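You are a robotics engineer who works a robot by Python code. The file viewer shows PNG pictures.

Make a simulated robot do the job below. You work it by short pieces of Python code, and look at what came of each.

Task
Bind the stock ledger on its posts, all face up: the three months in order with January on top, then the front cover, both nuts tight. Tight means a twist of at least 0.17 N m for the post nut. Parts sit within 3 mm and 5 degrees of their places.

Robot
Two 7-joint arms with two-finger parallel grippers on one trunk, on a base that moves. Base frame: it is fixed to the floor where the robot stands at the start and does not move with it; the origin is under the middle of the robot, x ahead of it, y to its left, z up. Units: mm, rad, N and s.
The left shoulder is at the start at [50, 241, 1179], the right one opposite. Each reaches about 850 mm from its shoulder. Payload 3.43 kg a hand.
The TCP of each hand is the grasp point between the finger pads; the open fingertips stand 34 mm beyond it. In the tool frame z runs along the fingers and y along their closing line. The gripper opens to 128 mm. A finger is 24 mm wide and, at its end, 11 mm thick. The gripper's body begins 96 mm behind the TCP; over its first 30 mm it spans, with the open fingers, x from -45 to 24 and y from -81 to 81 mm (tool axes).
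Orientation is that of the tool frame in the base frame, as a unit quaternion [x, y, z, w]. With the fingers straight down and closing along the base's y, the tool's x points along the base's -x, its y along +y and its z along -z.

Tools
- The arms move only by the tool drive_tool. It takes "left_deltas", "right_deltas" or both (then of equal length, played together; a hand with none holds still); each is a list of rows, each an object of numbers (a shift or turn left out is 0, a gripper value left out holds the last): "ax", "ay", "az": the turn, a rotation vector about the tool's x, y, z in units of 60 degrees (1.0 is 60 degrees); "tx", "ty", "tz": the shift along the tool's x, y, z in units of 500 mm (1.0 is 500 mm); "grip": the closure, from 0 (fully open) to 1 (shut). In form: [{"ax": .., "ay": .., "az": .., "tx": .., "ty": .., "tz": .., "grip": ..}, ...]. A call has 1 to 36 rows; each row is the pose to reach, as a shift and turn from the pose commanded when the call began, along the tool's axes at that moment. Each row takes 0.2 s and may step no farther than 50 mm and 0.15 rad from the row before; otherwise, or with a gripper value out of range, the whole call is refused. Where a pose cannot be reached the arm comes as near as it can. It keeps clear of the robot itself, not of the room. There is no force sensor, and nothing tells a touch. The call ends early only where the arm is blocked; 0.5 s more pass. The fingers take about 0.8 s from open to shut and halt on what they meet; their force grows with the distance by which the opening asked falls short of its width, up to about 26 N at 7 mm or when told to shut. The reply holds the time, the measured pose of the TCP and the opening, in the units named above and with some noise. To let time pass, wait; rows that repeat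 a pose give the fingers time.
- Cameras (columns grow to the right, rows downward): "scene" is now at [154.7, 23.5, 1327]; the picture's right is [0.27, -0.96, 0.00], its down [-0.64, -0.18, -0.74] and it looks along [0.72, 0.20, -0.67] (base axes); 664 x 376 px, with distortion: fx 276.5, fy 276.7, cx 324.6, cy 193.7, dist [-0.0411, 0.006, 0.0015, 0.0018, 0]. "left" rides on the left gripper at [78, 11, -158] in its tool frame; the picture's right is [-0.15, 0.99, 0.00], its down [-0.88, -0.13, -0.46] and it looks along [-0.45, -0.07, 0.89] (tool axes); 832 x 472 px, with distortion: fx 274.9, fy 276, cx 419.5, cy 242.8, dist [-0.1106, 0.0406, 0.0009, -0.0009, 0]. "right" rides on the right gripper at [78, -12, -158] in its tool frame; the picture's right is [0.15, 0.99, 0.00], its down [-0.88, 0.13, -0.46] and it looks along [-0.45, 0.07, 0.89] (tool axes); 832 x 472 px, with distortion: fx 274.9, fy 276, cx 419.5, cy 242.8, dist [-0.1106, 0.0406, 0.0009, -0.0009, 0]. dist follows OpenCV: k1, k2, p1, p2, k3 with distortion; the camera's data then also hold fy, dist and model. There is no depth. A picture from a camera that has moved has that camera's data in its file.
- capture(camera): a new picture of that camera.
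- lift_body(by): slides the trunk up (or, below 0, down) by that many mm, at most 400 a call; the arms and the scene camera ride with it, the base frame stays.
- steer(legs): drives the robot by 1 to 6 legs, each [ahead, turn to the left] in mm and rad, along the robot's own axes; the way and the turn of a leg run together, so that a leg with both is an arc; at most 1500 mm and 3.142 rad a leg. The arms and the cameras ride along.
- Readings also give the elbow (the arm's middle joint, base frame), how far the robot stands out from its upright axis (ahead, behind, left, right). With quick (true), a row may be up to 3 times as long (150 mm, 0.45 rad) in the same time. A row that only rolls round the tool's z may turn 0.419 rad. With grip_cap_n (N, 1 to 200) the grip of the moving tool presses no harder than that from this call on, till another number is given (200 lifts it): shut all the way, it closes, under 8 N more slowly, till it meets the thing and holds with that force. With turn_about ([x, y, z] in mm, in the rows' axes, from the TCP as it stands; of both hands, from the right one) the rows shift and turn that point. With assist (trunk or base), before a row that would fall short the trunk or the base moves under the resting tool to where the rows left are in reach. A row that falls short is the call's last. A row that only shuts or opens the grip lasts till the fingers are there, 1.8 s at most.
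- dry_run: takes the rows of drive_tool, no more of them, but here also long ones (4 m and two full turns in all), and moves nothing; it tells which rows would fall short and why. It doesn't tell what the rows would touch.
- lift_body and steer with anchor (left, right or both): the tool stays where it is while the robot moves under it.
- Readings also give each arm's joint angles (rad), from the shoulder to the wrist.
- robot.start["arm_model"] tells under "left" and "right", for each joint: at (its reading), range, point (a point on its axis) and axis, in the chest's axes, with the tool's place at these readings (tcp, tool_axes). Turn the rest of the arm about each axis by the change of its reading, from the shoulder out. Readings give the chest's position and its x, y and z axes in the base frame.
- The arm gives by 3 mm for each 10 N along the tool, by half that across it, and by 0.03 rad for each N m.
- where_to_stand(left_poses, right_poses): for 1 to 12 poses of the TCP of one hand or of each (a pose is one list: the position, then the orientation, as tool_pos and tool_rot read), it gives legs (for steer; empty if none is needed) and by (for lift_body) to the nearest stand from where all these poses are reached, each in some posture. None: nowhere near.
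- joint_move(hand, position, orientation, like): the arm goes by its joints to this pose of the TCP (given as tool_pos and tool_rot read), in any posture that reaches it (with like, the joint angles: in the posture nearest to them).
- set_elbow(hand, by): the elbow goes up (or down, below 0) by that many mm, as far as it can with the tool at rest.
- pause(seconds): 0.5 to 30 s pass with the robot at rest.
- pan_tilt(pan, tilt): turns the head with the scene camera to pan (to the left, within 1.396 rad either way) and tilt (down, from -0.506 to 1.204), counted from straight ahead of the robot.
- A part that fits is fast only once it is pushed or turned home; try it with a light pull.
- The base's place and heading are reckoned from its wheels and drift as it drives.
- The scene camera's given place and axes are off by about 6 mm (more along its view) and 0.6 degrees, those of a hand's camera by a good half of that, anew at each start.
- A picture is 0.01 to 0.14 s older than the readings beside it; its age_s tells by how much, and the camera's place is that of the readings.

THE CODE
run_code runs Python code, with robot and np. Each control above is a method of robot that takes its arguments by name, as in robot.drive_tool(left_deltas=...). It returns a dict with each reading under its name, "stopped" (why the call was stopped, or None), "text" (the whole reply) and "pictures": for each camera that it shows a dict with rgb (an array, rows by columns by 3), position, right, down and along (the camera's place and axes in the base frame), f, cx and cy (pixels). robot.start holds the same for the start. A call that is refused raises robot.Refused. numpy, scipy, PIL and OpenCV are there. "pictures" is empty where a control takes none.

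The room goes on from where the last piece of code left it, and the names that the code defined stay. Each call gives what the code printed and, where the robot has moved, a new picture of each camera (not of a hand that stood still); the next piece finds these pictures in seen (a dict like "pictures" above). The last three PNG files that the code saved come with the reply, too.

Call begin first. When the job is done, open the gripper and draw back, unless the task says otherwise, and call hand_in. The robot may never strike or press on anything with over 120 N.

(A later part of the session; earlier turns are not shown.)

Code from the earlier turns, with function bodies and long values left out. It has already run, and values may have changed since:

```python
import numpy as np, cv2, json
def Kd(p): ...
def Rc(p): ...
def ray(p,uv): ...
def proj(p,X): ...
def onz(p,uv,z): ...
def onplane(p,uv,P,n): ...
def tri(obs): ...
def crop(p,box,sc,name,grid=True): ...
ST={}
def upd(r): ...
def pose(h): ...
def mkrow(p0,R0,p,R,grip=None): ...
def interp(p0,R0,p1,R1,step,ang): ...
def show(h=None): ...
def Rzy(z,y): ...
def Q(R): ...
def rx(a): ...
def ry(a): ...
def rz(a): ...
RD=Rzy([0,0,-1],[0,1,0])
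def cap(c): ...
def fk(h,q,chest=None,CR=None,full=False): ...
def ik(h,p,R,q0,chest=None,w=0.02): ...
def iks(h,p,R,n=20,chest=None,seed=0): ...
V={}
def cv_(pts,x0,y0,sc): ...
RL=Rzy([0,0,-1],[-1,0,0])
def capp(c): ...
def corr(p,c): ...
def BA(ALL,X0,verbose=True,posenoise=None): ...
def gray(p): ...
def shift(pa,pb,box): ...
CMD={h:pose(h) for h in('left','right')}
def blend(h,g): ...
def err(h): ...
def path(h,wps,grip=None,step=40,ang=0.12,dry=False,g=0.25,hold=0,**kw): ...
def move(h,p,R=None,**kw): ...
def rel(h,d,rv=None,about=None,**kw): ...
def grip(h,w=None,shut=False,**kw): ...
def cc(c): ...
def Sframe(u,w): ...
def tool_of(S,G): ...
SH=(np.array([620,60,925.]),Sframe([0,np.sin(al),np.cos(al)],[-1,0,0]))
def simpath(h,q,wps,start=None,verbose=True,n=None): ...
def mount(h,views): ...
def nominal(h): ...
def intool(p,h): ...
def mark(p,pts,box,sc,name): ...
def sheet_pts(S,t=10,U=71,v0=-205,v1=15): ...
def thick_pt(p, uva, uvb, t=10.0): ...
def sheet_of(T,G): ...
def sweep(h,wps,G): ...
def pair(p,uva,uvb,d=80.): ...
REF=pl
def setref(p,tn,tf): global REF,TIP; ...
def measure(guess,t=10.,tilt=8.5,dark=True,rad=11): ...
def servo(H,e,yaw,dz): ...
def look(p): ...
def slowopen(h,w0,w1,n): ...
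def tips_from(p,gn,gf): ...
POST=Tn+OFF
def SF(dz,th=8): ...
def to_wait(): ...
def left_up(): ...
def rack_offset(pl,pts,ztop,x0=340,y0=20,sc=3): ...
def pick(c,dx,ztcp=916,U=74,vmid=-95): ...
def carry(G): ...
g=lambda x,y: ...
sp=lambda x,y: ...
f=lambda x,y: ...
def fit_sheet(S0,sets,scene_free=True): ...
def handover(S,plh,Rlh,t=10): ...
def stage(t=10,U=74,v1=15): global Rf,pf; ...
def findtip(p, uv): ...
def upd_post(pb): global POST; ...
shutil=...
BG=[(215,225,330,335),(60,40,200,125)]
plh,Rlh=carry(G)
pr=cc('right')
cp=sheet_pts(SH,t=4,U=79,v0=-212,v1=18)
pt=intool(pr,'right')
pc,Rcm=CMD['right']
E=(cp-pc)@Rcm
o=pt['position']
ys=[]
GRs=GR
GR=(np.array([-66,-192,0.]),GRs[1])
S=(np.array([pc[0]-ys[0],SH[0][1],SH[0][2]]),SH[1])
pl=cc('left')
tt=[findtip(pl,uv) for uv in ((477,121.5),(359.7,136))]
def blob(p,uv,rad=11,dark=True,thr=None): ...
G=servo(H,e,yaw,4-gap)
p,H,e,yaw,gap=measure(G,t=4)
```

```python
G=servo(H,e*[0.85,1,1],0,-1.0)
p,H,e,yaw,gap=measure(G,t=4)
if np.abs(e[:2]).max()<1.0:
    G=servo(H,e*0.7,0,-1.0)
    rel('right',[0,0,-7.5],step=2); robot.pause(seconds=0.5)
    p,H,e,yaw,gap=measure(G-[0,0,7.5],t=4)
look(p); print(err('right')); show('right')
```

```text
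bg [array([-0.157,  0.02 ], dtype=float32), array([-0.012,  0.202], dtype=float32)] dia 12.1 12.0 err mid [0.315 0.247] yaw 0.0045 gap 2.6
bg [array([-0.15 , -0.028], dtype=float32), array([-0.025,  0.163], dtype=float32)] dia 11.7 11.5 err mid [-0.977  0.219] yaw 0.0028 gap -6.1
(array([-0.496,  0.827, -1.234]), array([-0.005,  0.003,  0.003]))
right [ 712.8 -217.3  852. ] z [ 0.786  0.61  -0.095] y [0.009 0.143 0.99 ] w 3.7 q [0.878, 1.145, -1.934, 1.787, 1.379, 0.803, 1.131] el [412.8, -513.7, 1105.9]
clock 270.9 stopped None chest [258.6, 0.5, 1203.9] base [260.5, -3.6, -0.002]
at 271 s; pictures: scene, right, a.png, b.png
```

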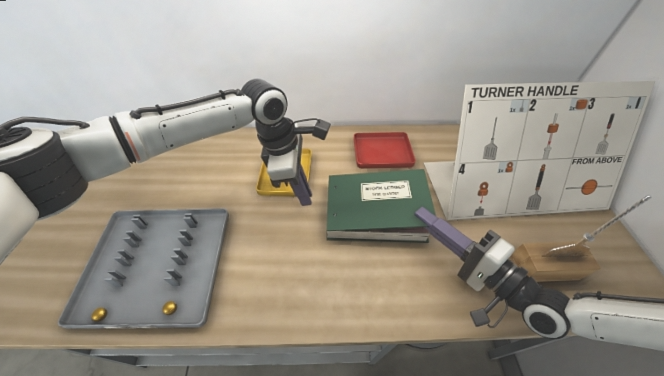

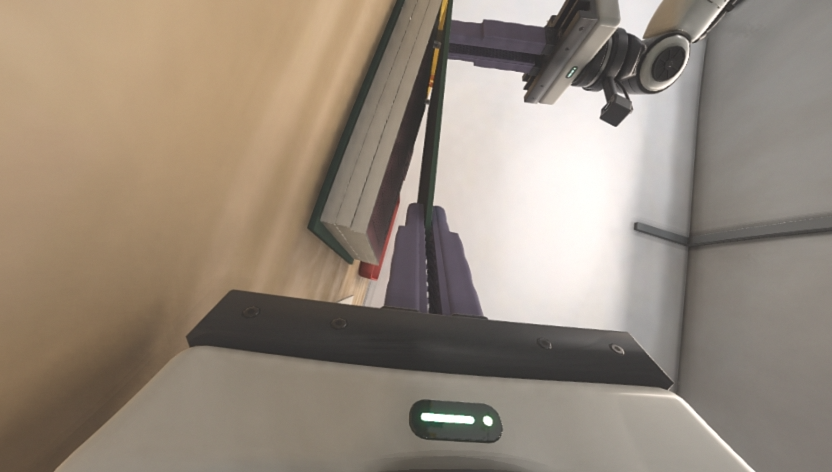

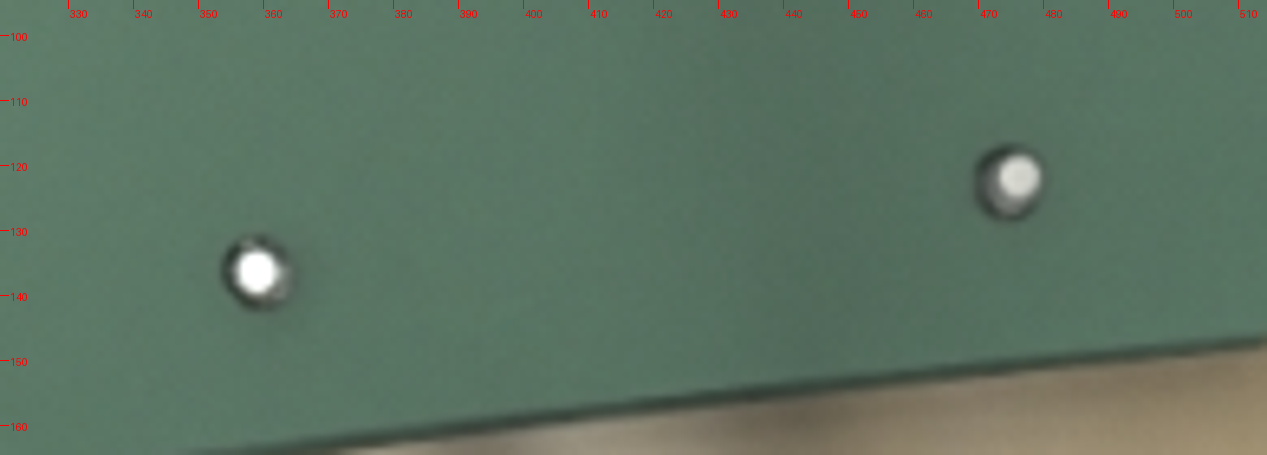

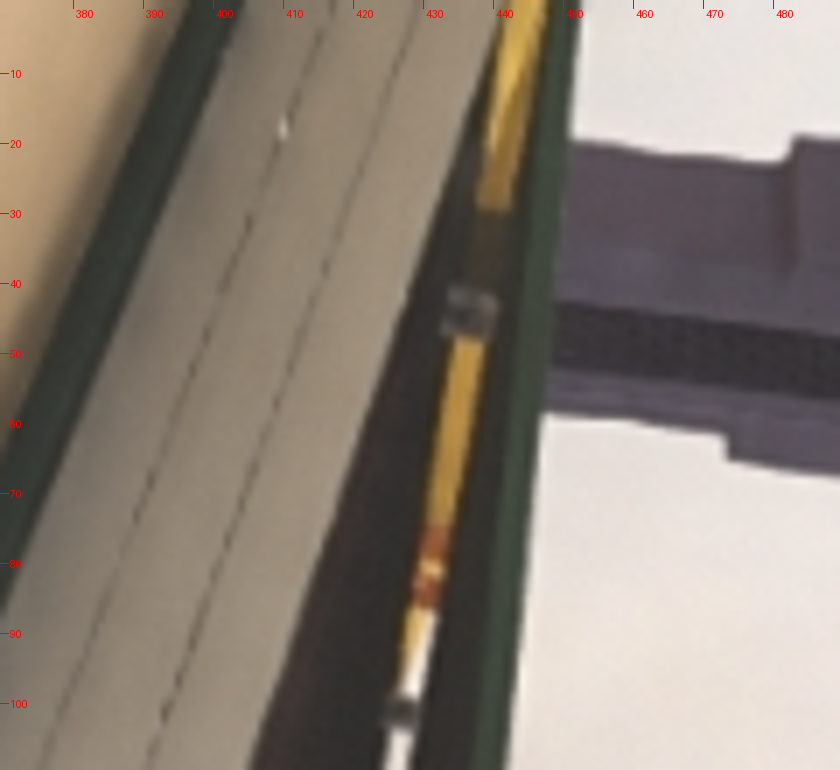

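```python
rel('right',[-0.5,0,-4],step=2); robot.pause(seconds=0.5); print(err('right')); show('right')
slowopen('right',8,27,4); robot.pause(seconds=0.5); q0=cc('right')
rel('right',[-53,-34,0],step=5); robot.pause(seconds=0.5); pb=cc('left'); print([shift(REF,pb,b) for b in BG])
crop(pb,(280,60,560,220),4.5,'a.png'); q=cc('right'); crop(q0,(280,0,520,300),3,'b.png'); crop(q,(280,0,520,300),3,'c.png')
```

```text
(array([ 0.004,  0.827, -0.434]), array([-0.004,  0.005,  0.001]))
right [ 712.8 -217.3  848.8] z [ 0.787  0.609 -0.096] y [0.01  0.143 0.99 ] w 3.7 q [0.871, 1.136, -1.934, 1.773, 1.375, 0.81, 1.133] el [417.5, -515.6, 1104.4]
clock 272.4 stopped None chest [258.6, 0.5, 1203.9] base [260.5, -3.6, -0.002]
26.6 None
[array([-0.16 , -0.034], dtype=float32), array([0.047, 0.188], dtype=float32)]
at 278 s; pictures: scene, right, a.png, b.png, c.png
```

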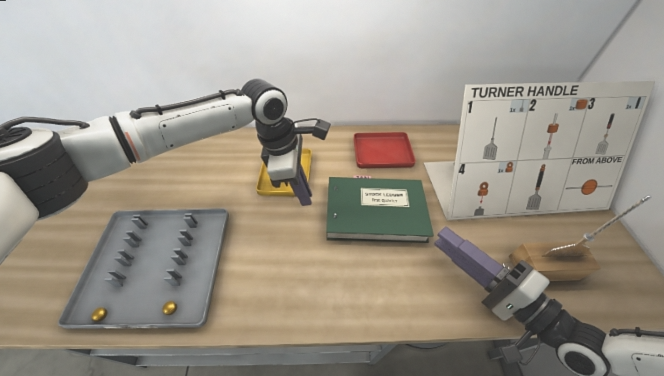

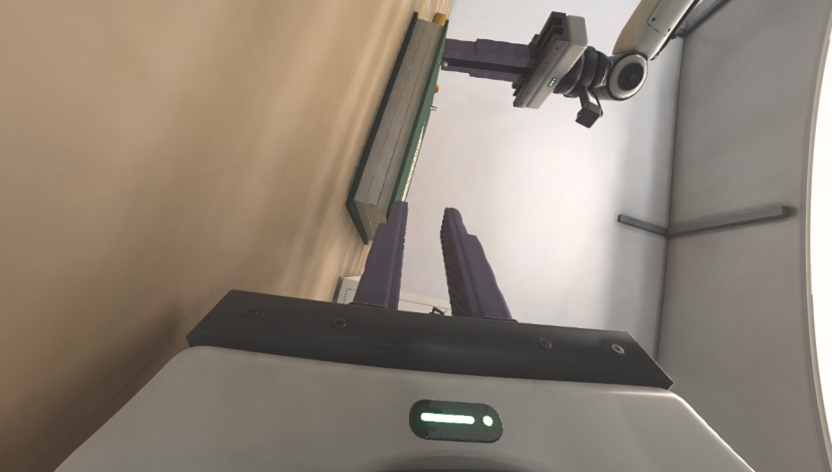

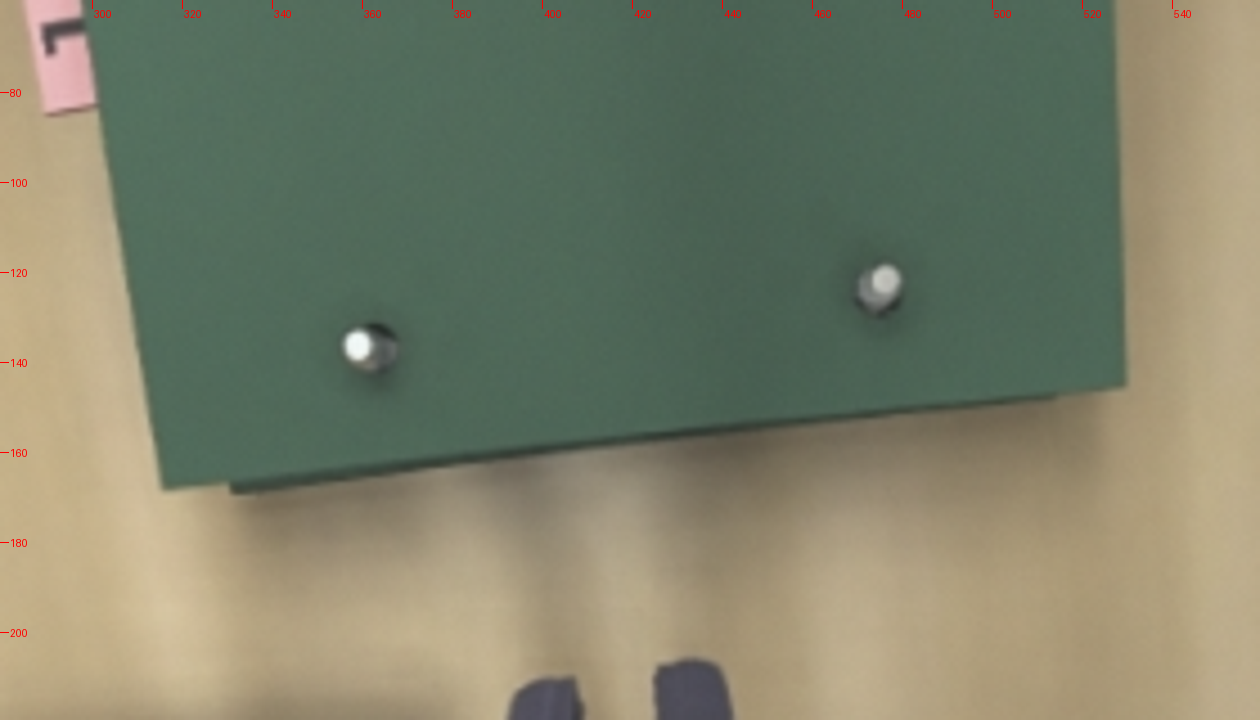

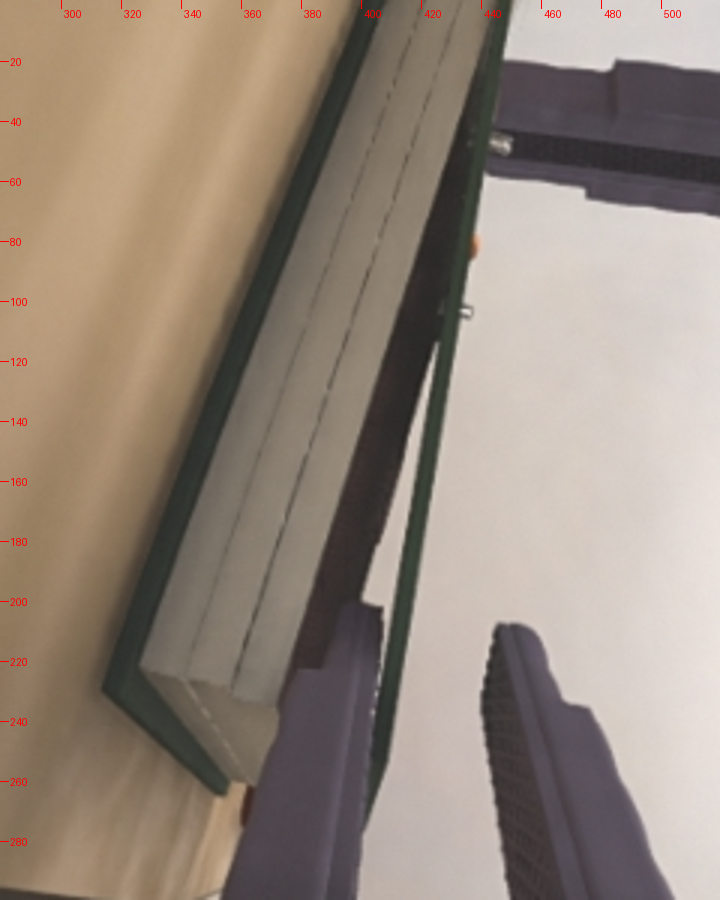

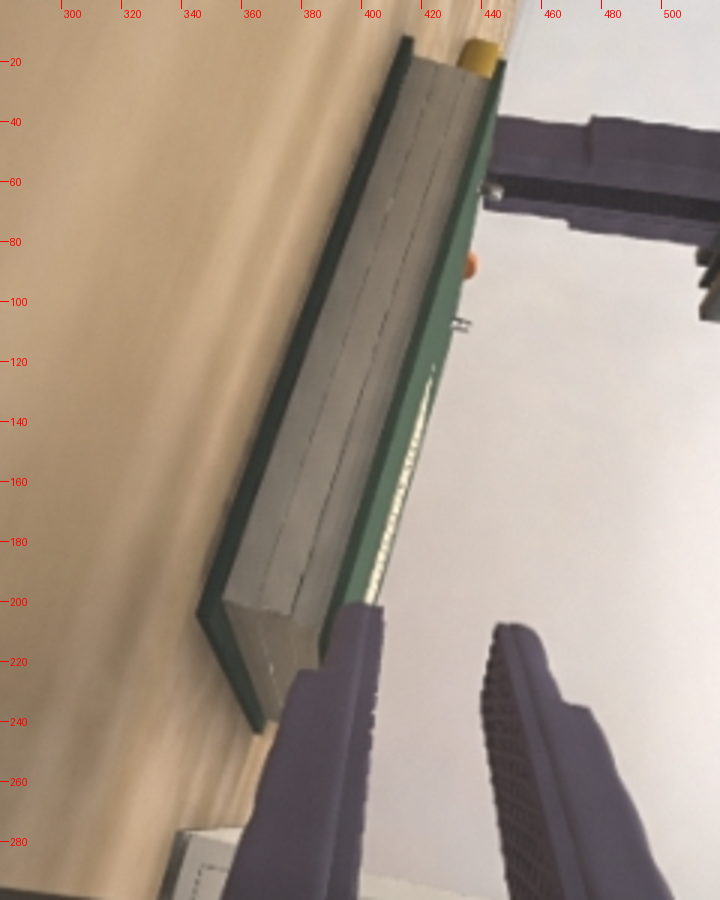

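```python
upd_post(pb)
left_up()
path('left',[([640,300,1000],RL),([575,330,880],RL)],grip=1-50/128); show('left'); robot.pause(seconds=0.5)
V['n1']=cc('left')
move('left',[560,400,870],rx(35)@RL); show('left'); robot.pause(seconds=0.5); V['n2']=cc('left')
crop(V['n1'],(380,100,500,300),5,'a.png'); crop(V['n2'],(340,0,520,220),5,'b.png')
```

```text
[(array([476.312, 121.562]), np.float32(77.69935)), (array([359.062, 136.188]), np.float32(129.74792))]
moved [[ 0.159 -0.102  0.   ]
 [ 0.445  0.01   0.   ]] [[750.76  -22.629 827.64 ]
 [829.134 -24.853 827.211]]
left [573.3 329.8 883.5] z [ 0.003  0.    -1.   ] y [-1.    -0.004 -0.003] w 49.8 q [1.218, 1.421, -1.532, 2.281, 1.323, -1.37, 2.463] el [371.9, 545.2, 1183.5]
clock 282.9 stopped None chest [259.4, 0.3, 1204.8] base [260.5, -3.6, -0.002]
left [560.4 397.8 870.8] z [ 0.001  0.577 -0.817] y [-1.    -0.005 -0.004] w 49.8 q [1.262, 1.182, -1.798, 2.29, 0.906, -1.848, 2.77] el [439.0, 518.3, 1157.4]
clock 284.9 stopped None chest [259.5, 0.2, 1204.5] base [260.5, -3.6, -0.002]
at 285 s; pictures: scene, left, a.png, b.png
```

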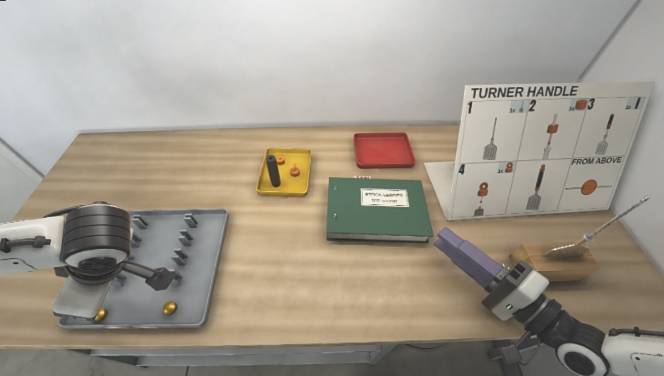

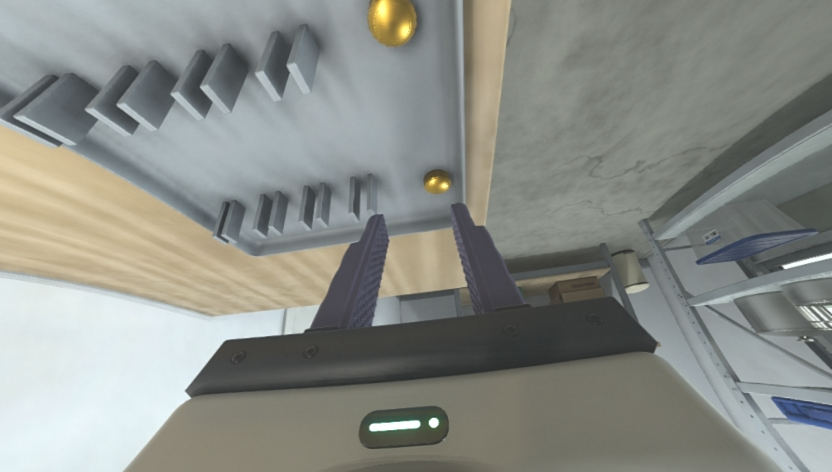

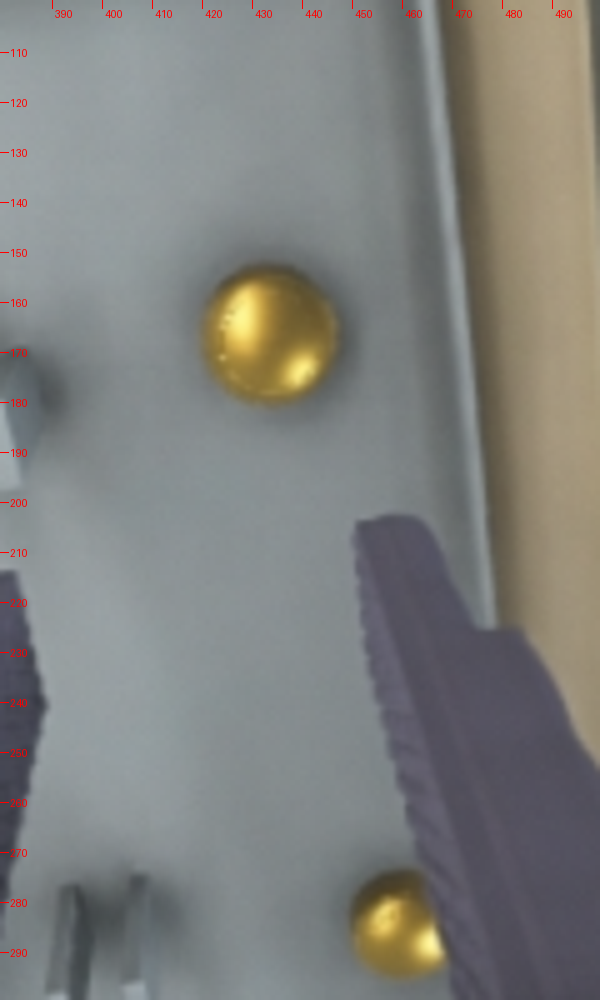

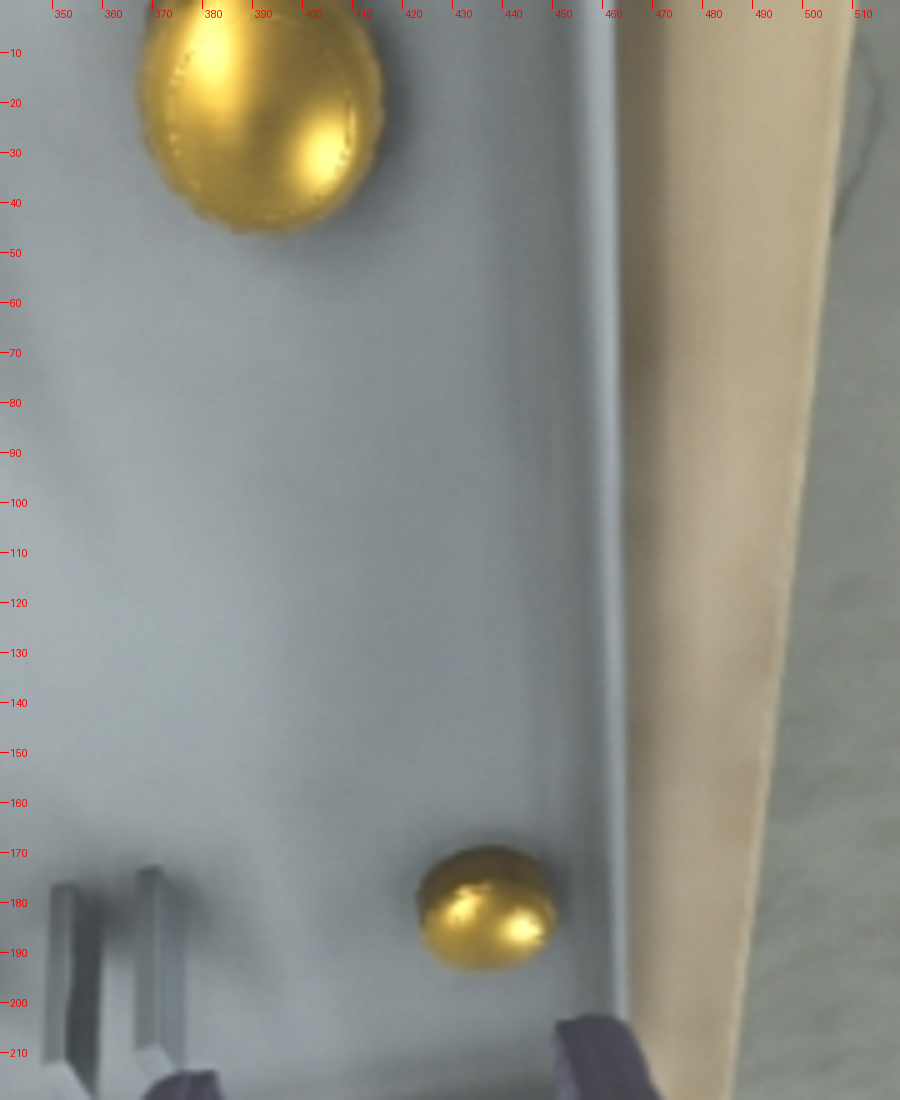

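```python
move('left',[565,310,865],RD); show('left'); robot.pause(seconds=0.5); V['n3']=cc('left')
print('R',tri([(V['n1'],(433.3,166.2)),(V['n2'],(392,19))]))
print('L',tri([(V['n1'],(461,284)),(V['n2'],(436.8,180.7))]))
crop(V['n3'],(300,100,640,330),3.5,'a.png'); crop(V['n1'],(280,100,500,330),4,'b.png'); crop(V['n2'],(240,0,400,230),4,'c.png')
```

```text
left [564.8 310.6 865.7] z [-0.002 -0.004 -1.   ] y [-0.     1.    -0.004] w 49.8 q [1.325, 1.374, -1.721, 2.306, 1.269, -1.312, 0.981] el [390.1, 541.5, 1181.5]
clock 288.6 stopped None chest [259.5, 0.3, 1204.5] base [260.5, -3.6, -0.002]
R (array([556.075, 297.322, 804.625]), [0.6, 0.6])
L (array([541.332, 428.982, 795.941]), [0.1, 0.1])
at 289 s; pictures: scene, left, a.png, b.png, c.png
```

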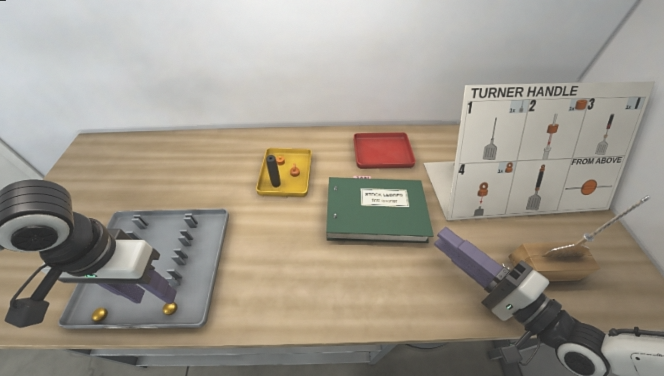

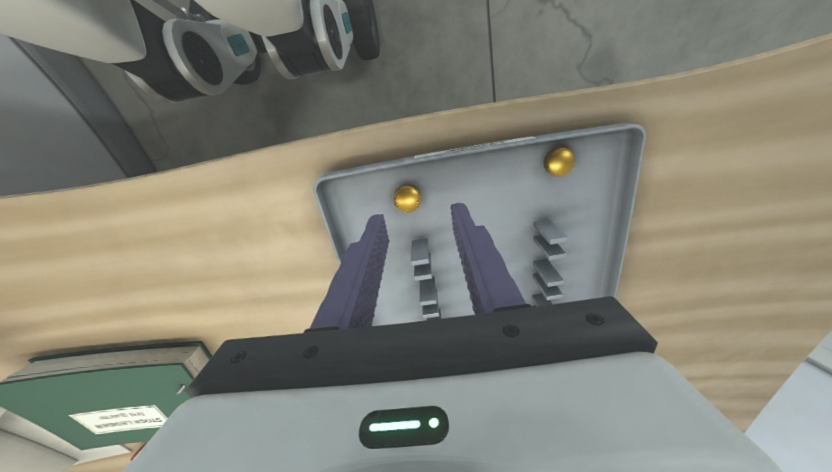

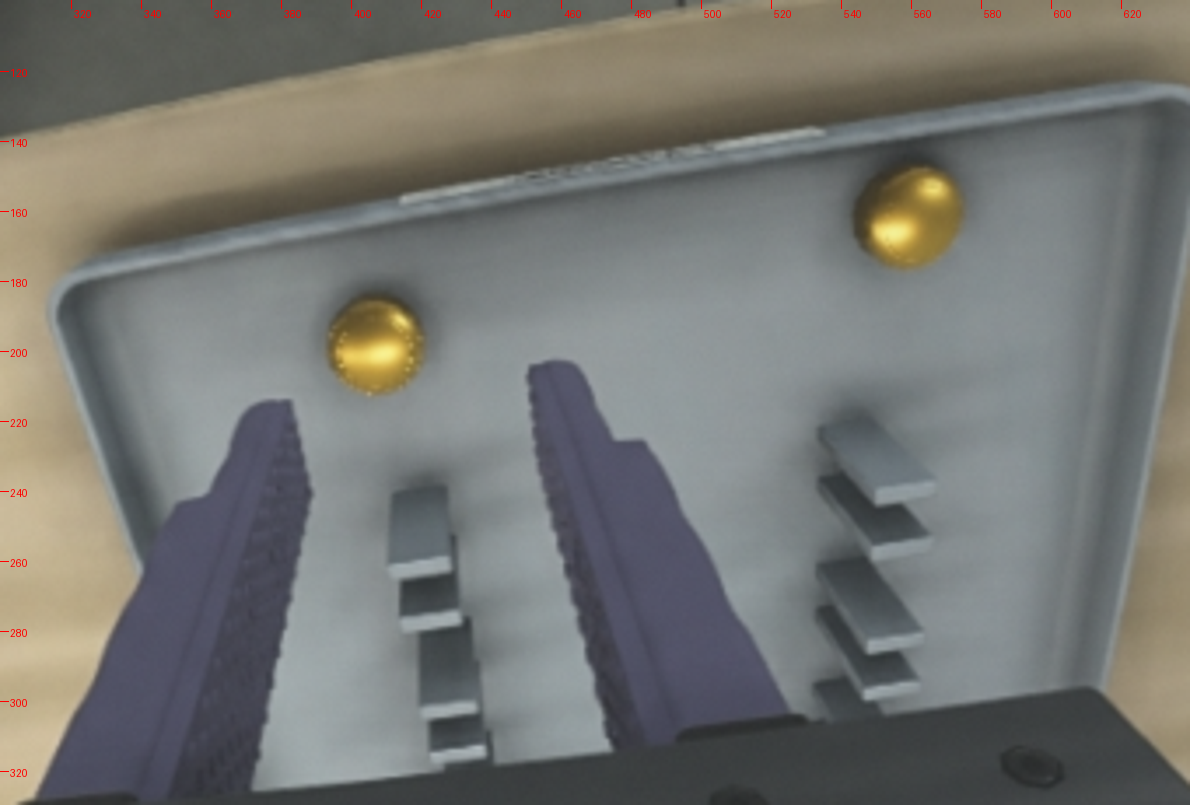

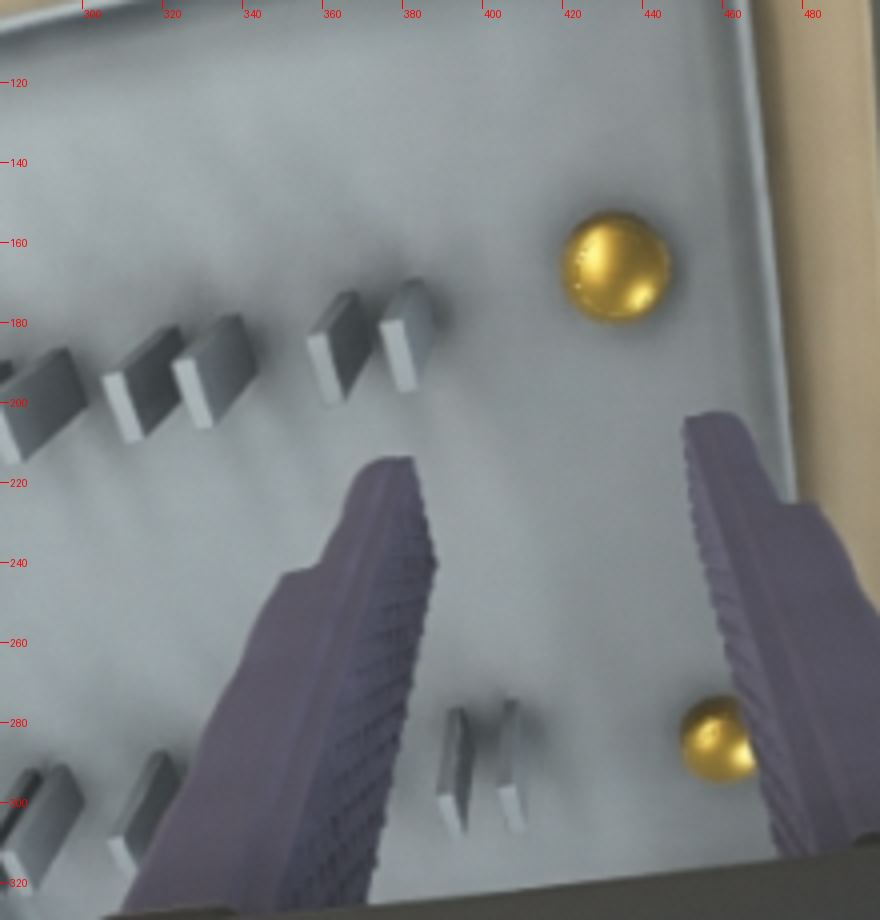

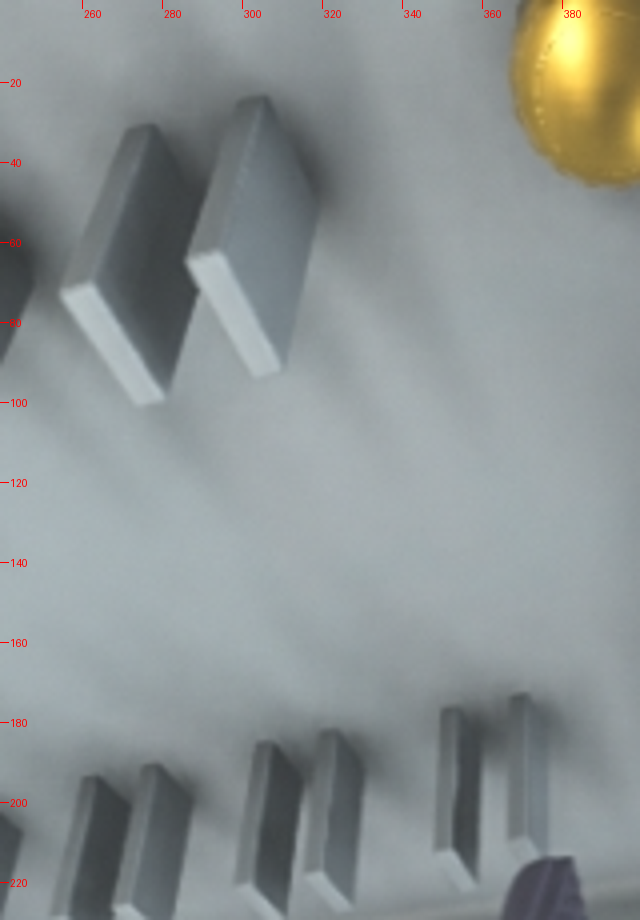

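```python
a3=cv_(dict(R=(376,346),L=(909,216),pb=(392,492),pt=(390,566),qb=(819,427),qt=(875,490)),300,100,3.5)
a1=cv_(dict(R=(616,267),L=(724,739),pb=(422,279),pt=(401,318),qb=(517,699),qt=(514,781)),280,100,4)
a2=cv_(dict(pb=(267,95),pt=(219,251),qb=(529,693),qt=(529,836)),240,0,4); a2['L']=(436.8,180.7); a2['R']=(392,19)
for k in a3: print(k,tri([(V['n1'],a1[k]),(V['n2'],a2[k]),(V['n3'],a3[k])]), tri([(V['n1'],a1[k]),(V['n3'],a3[k])])[0])
o=V['n3']; print('dia',np.linalg.norm(onz(o,(300+328/3.5-.5,198.4),792)-onz(o,(300+424/3.5-.5,198.4),792)))
```

```text
R (array([555.692, 299.811, 795.747]), [0.9, 1.1, 0.8]) [556.001 299.483 792.623]
L (array([541.116, 432.785, 791.998]), [0.7, 0.6, 0.5]) [541.377 434.253 789.032]
pb (array([599.7  , 297.145, 789.045]), [0.8, 1.1, 1.3]) [600.422 296.825 785.98 ]
pt (array([599.871, 297.087, 827.142]), [0.8, 0.9, 0.7]) [600.61  296.838 824.622]
qb (array([596.093, 413.521, 788.95 ]), [1.1, 0.9, 0.8]) [597.364 415.174 784.854]
qt (array([595.559, 412.314, 827.324]), [1.1, 0.9, 0.6]) [596.783 413.982 823.808]
dia 24.12793654279739
at 289 s; pictures: none, as the robot has not moved
```

```python
move('left',[556,299.6,845],RD,grip=1-42/128); move('left',[556,299.6,828],RD,step=8,g=0); robot.pause(seconds=0.5)
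def nutblob(p,uv,rad=24):
    u,v=int(round(uv[0])),int(round(uv[1])); w=p['rgb'][v-rad:v+rad+1,u-rad:u+rad+1].astype(np.float32); S=4
    w=cv2.resize(w,None,fx=S,fy=S,interpolation=cv2.INTER_CUBIC); d=(w[...,0]-w[...,2])/(w.sum(2)+30)
    m=(d>0.07).astype(np.uint8); cs,_=cv2.findContours(m,cv2.RETR_EXTERNAL,cv2.CHAIN_APPROX_NONE)
    c=cv2.convexHull(max(cs,key=cv2.contourArea)); M=cv2.moments(c)
    return np.array([u-rad+(M['m10']/M['m00']+.5)/S-.5,v-rad+(M['m01']/M['m00']+.5)/S-.5]),2*np.sqrt(M['m00']/np.pi)/S
last=None; log=[]
for i in range(10):
    p=cc('left'); uvR=proj(p,[556,299.6,792])[0]; uvL=proj(p,[541.3,433.5,792])[0]
    bL,_=nutblob(p,uvL); bR,dR=nutblob(p,uvR)
    zz=pair(p,bR,bL,134.7)[0,2]; h=p['position'][2]-zz
    print(round(CMD['left'][0][2],1),pose('left')[0][2],'cam above nuts',round(h,2),bR,round(dR,1)); log.append(h)
    if i>=1 and log[-2]-log[-1]<0.6: break
    rel('left',[0,0,-1.5]); robot.pause(seconds=0.5)
crop(p,(360,170,480,270),8,'a.png')
```

```text
828.0 826.8 cam above nuts 195.63 [420.603 221.519] 32.2
826.5 824.3 cam above nuts 194.55 [420.594 222.219] 32.3
825.0 823.9 cam above nuts 193.09 [420.347 223.998] 32.4
823.5 823.2 cam above nuts 191.48 [420.448 224.7  ] 32.6
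822.0 820.6 cam above nuts 189.37 [420.536 225.751] 32.9
820.5 819.1 cam above nuts 187.9 [419.955 226.591] 33.0
819.0 818.0 cam above nuts 186.7 [420.732 227.12 ] 33.3
817.5 818.0 cam above nuts 186.57 [420.697 227.151] 33.3
at 298 s; pictures: scene, left, a.png
```

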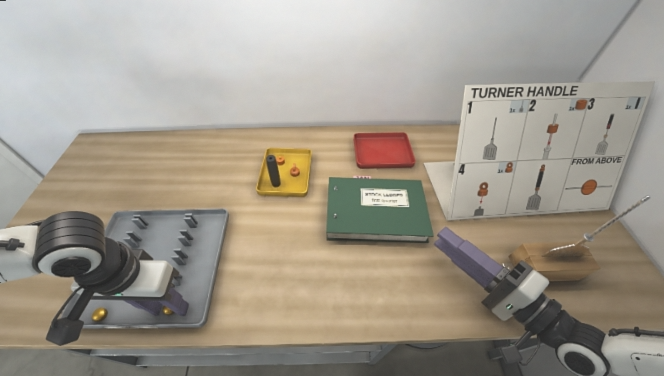

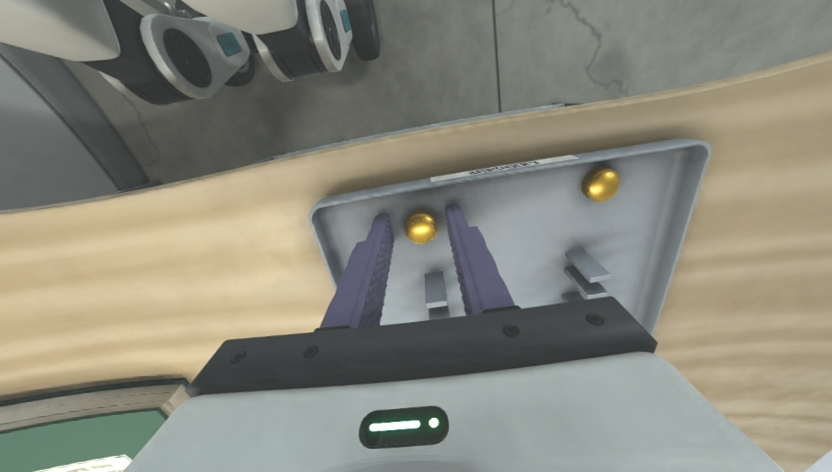

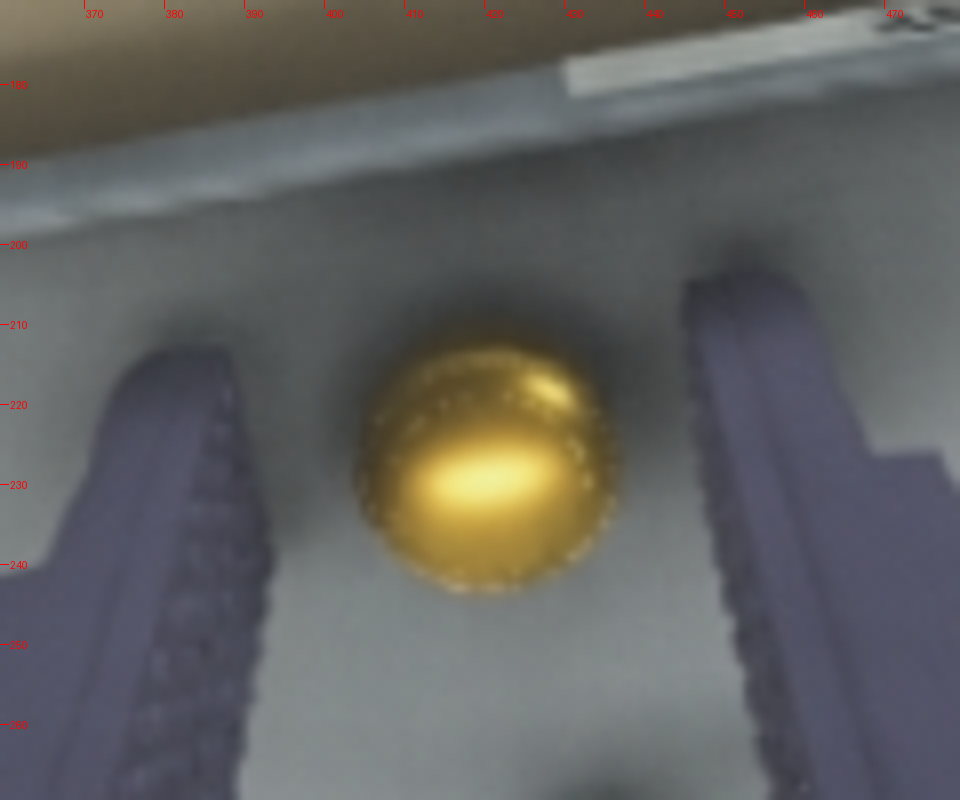

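```python
print(onz(intool(p,'left'),bR,28))
rel('left',[0,0,3.5]); robot.pause(seconds=0.5)
def nut_in_tool(z=30):
    p=cc('left'); pt=intool(p,'left'); b,d=nutblob(p,proj(pt,[0,0,z])[0]); c=onz(pt,b,z); print('nut in tool',c,'px dia',round(d,1)); return c,p
c,p=nut_in_tool()
pc,R=CMD['left']; move('left',pc+R@[c[0],c[1],0],R,g=0); robot.pause(seconds=0.5)
c,p=nut_in_tool()
grip('left',shut=True); robot.pause(seconds=0.7)
c,p=nut_in_tool()
rel('left',[0,0,70],step=15); robot.pause(seconds=0.5); c,p=nut_in_tool(); show('left')
crop(p,(360,170,480,270),8,'a.png')
```

```text
[-0.859  1.173 28.   ]
nut in tool [-0.903  1.162 30.   ] px dia 33.0
nut in tool [ 0.371 -0.344 30.   ] px dia 33.1
left grip width 23.5 None
nut in tool [ 0.039 -0.087 30.   ] px dia 32.4
nut in tool [ 0.367  0.027 30.   ] px dia 32.1
left [555.6 301.2 891.1] z [-0.     0.004 -1.   ] y [-0.002  1.     0.004] w 23.5 q [1.424, 1.379, -1.738, 2.375, 1.321, -1.381, 1.031] el [387.8, 539.4, 1187.6]
clock 303.6 stopped None chest [258.1, -0.1, 1204.1] base [260.5, -3.6, -0.002]
at 304 s; pictures: scene, left, a.png
```

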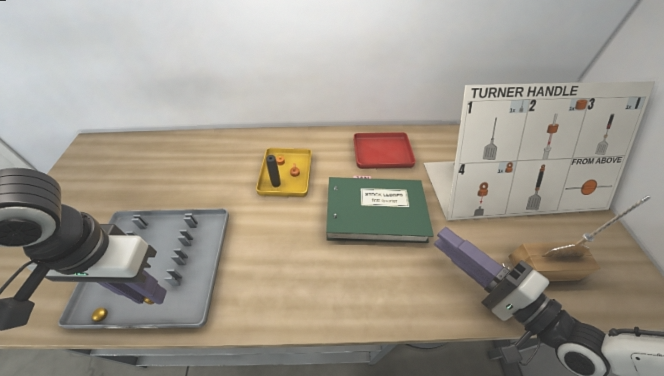

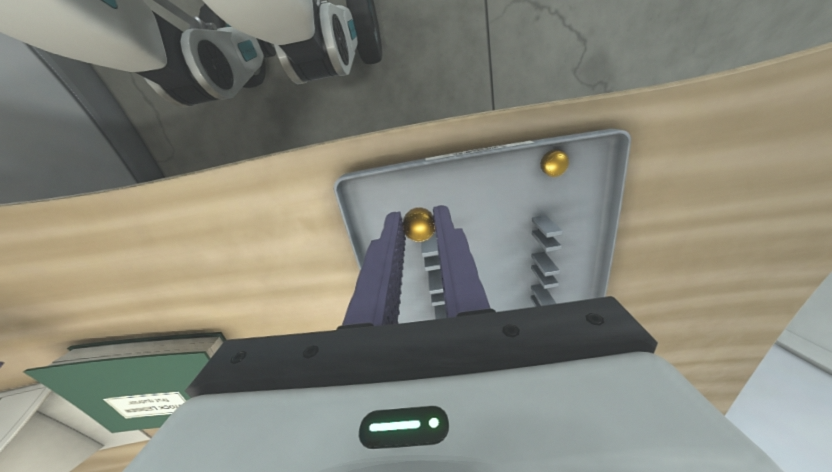

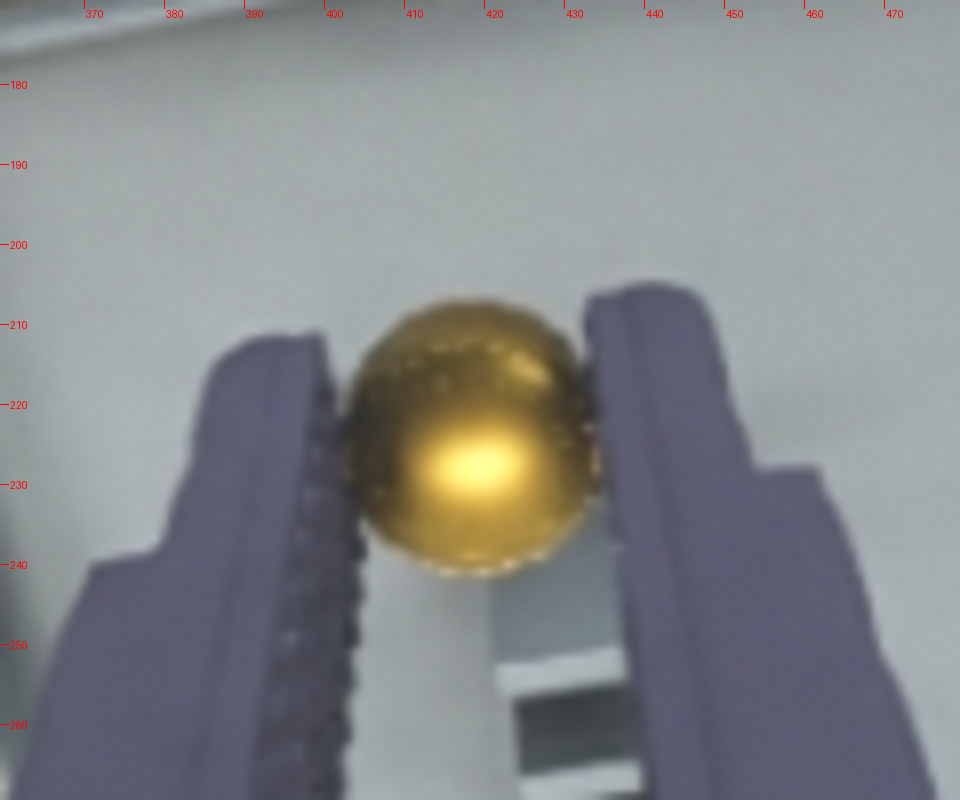

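```python
RW=rz(30)@ry(3)@Rzy([1,0,0],[0,0,1]); PW=np.array([746,-124,848.])
grip('right',6)
p,R=CMD['right']
wr=[(p+[-10,20,12],RW),(PW+[0,0,12],RW),(PW,RW)]
r=path('right',wr,dry=True)
if 'every row' in r['text']: path('right',wr,step=20); show('right')
RS=rz(100)@RD
wl=[([580,280,960],RD),([700,60,970],rz(60)@RD),([POST[0][0],POST[0][1],910],RS)]
r=path('left',wl,dry=True)
if 'every row' in r['text']: r=path('left',wl); show('left'); print(r['text'][-420:])
robot.pause(seconds=0.5); pl=cc('left'); pr=cc('right')
mark(pl,POST,(280,120,520,290),5,'a.png'); mark(pr,POST,(380,0,560,200),5,'b.png')
```

```text
right grip width 5.4 None
every row is in reach
right [ 747.1 -124.6  846.6] z [ 0.866  0.498 -0.049] y [0.043 0.024 0.999] w 5.4 q [0.785, 0.846, -1.826, 1.763, 1.798, 0.901, 0.794] el [458.2, -462.6, 1044.4]
clock 307.4 stopped None chest [259.5, 0.6, 1204.4] base [260.5, -3.6, -0.002]
every row is in reach
left [750.4 -20.6 907.3] z [-0.003  0.003 -1.   ] y [-0.984 -0.178  0.003] w 23.5 q [1.489, 0.084, -1.658, 1.255, 1.524, -1.459, 2.932] el [618.4, 247.2, 1180.6]
clock 311.3 stopped None chest [257.6, -0.1, 1206.6] base [260.5, -3.6, -0.002]
.785, 0.845, -1.826, 1.763, 1.798, 0.899, 0.792]
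right_elbow: [461.0, -461.4, 1050.3]
left joints allow a turn about the tool's z of: [5.934, 0.0]
trunk travel left (down, up): [-376.0, 25.0]
robot x, y, heading: [260.5, -3.6, -0.002]
stands out: [560.0, 280.0, 309.0, 528.0]
chest position: [257.6, -0.1, 1206.6]
chest axes: [[1.0, -0.0035, 0.0], [0.0035, 1.0, -0.0002], [0.0, 0.0002, 1.0]]
head pan, tilt: [0.0, 0.901]
at 312 s; pictures: scene, right, left, a.png, b.png
```

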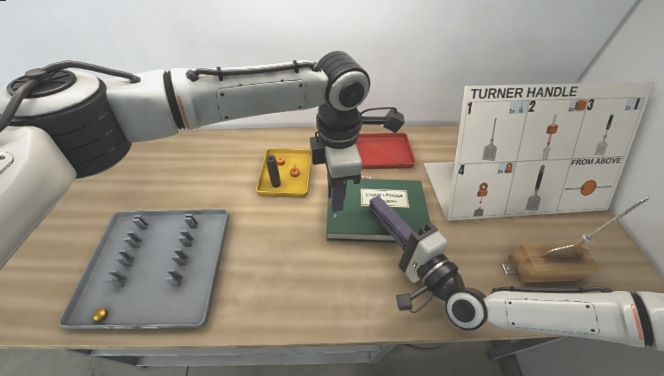

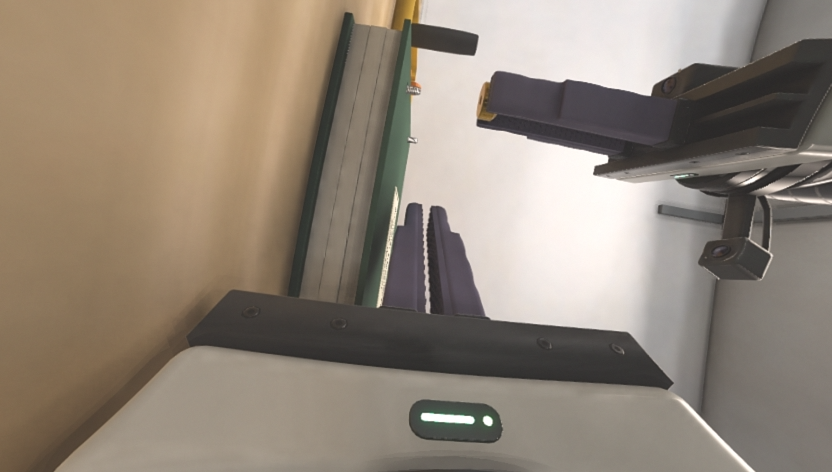

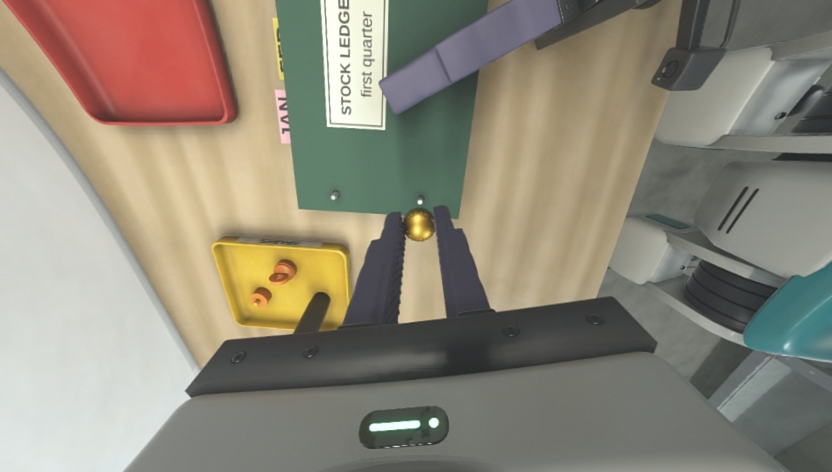

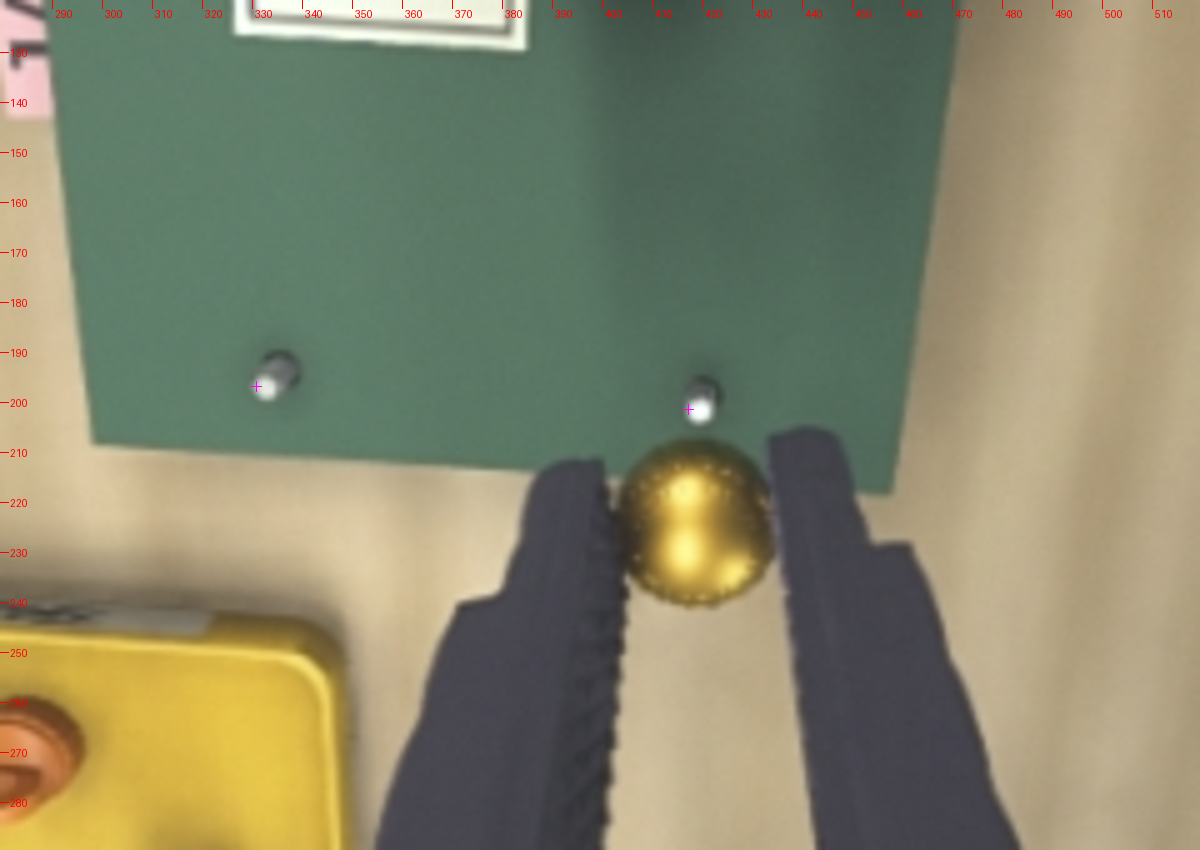

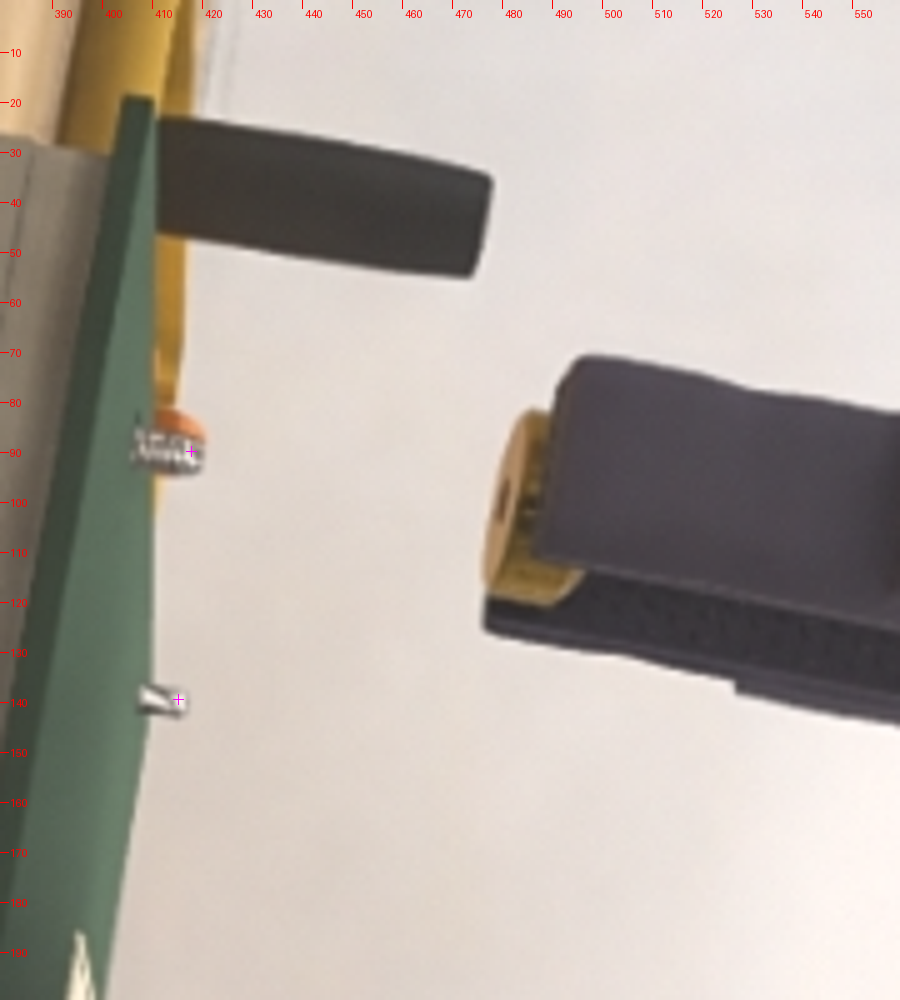

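```python
def pair_t(pt,a,b,d=80.):
    from scipy.optimize import brentq
    z=brentq(lambda z:np.linalg.norm(onz(pt,a,z)-onz(pt,b,z))-d,-50,250); return np.array([onz(pt,a,z),onz(pt,b,z)])
def brightc(p,uv,rad=6):
    g=gray(p); u,v=int(round(uv[0])),int(round(uv[1])); S=8
    w=cv2.resize(g[v-rad:v+rad+1,u-rad:u+rad+1],None,fx=S,fy=S,interpolation=cv2.INTER_CUBIC)
    t=np.median(w)*.35+w.max()*.65; n,lab,st,ce=cv2.connectedComponentsWithStats((w>t).astype(np.uint8)); i=1+st[1:,4].argmax()
    return np.array([u-rad+(ce[i,0]+.5)/S-.5,v-rad+(ce[i,1]+.5)/S-.5])
tn=brightc(pl,(419.5,201.5)); tf=brightc(pl,(332.5,197)); print(tn,tf)
pt=intool(pl,'left'); TT=pair_t(pt,tn,tf); print(TT); print(pair(pl,tn,tf))
# side view: lateral offset between hole and post
def side(pr,uv_post,uv_nut,post):
    o=pr['position']; d=post-o; d[2]=0; d/=np.linalg.norm(d)
    A=onplane(pr,uv_post,post,d); B=onplane(pr,uv_nut,post,d); lat=np.array([-d[1],d[0],0])
    print('side: post-nut lateral',round((A-B)@lat,2),'along',lat,'gap',round(B[2]-A[2],1),'post',A); return (A-B)@lat,lat,B[2]-A[2]
h=lambda x,y:(380+x/5-.5,y/5-.5)
side(pr,h(203,456),h(502,500),POST[0].copy())
pc,R=CMD['left']; print('tool-frame offset in world',R@np.r_[TT[0,:2],0])
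```

```text
[419.49  201.712] [332.715 197.152]
[[  0.416   0.672  82.884]
 [ 16.97  -77.597  82.884]]
[[748.543 -21.056 823.708]
 [828.508 -23.413 823.708]]
side: post-nut lateral -0.64 along [-0.536  0.844  0.   ] gap 42.3 post [750.912 -22.868 829.362]
tool-frame offset in world [-0.589 -0.527  0.   ]
at 312 s; pictures: none, as the robot has not moved
```

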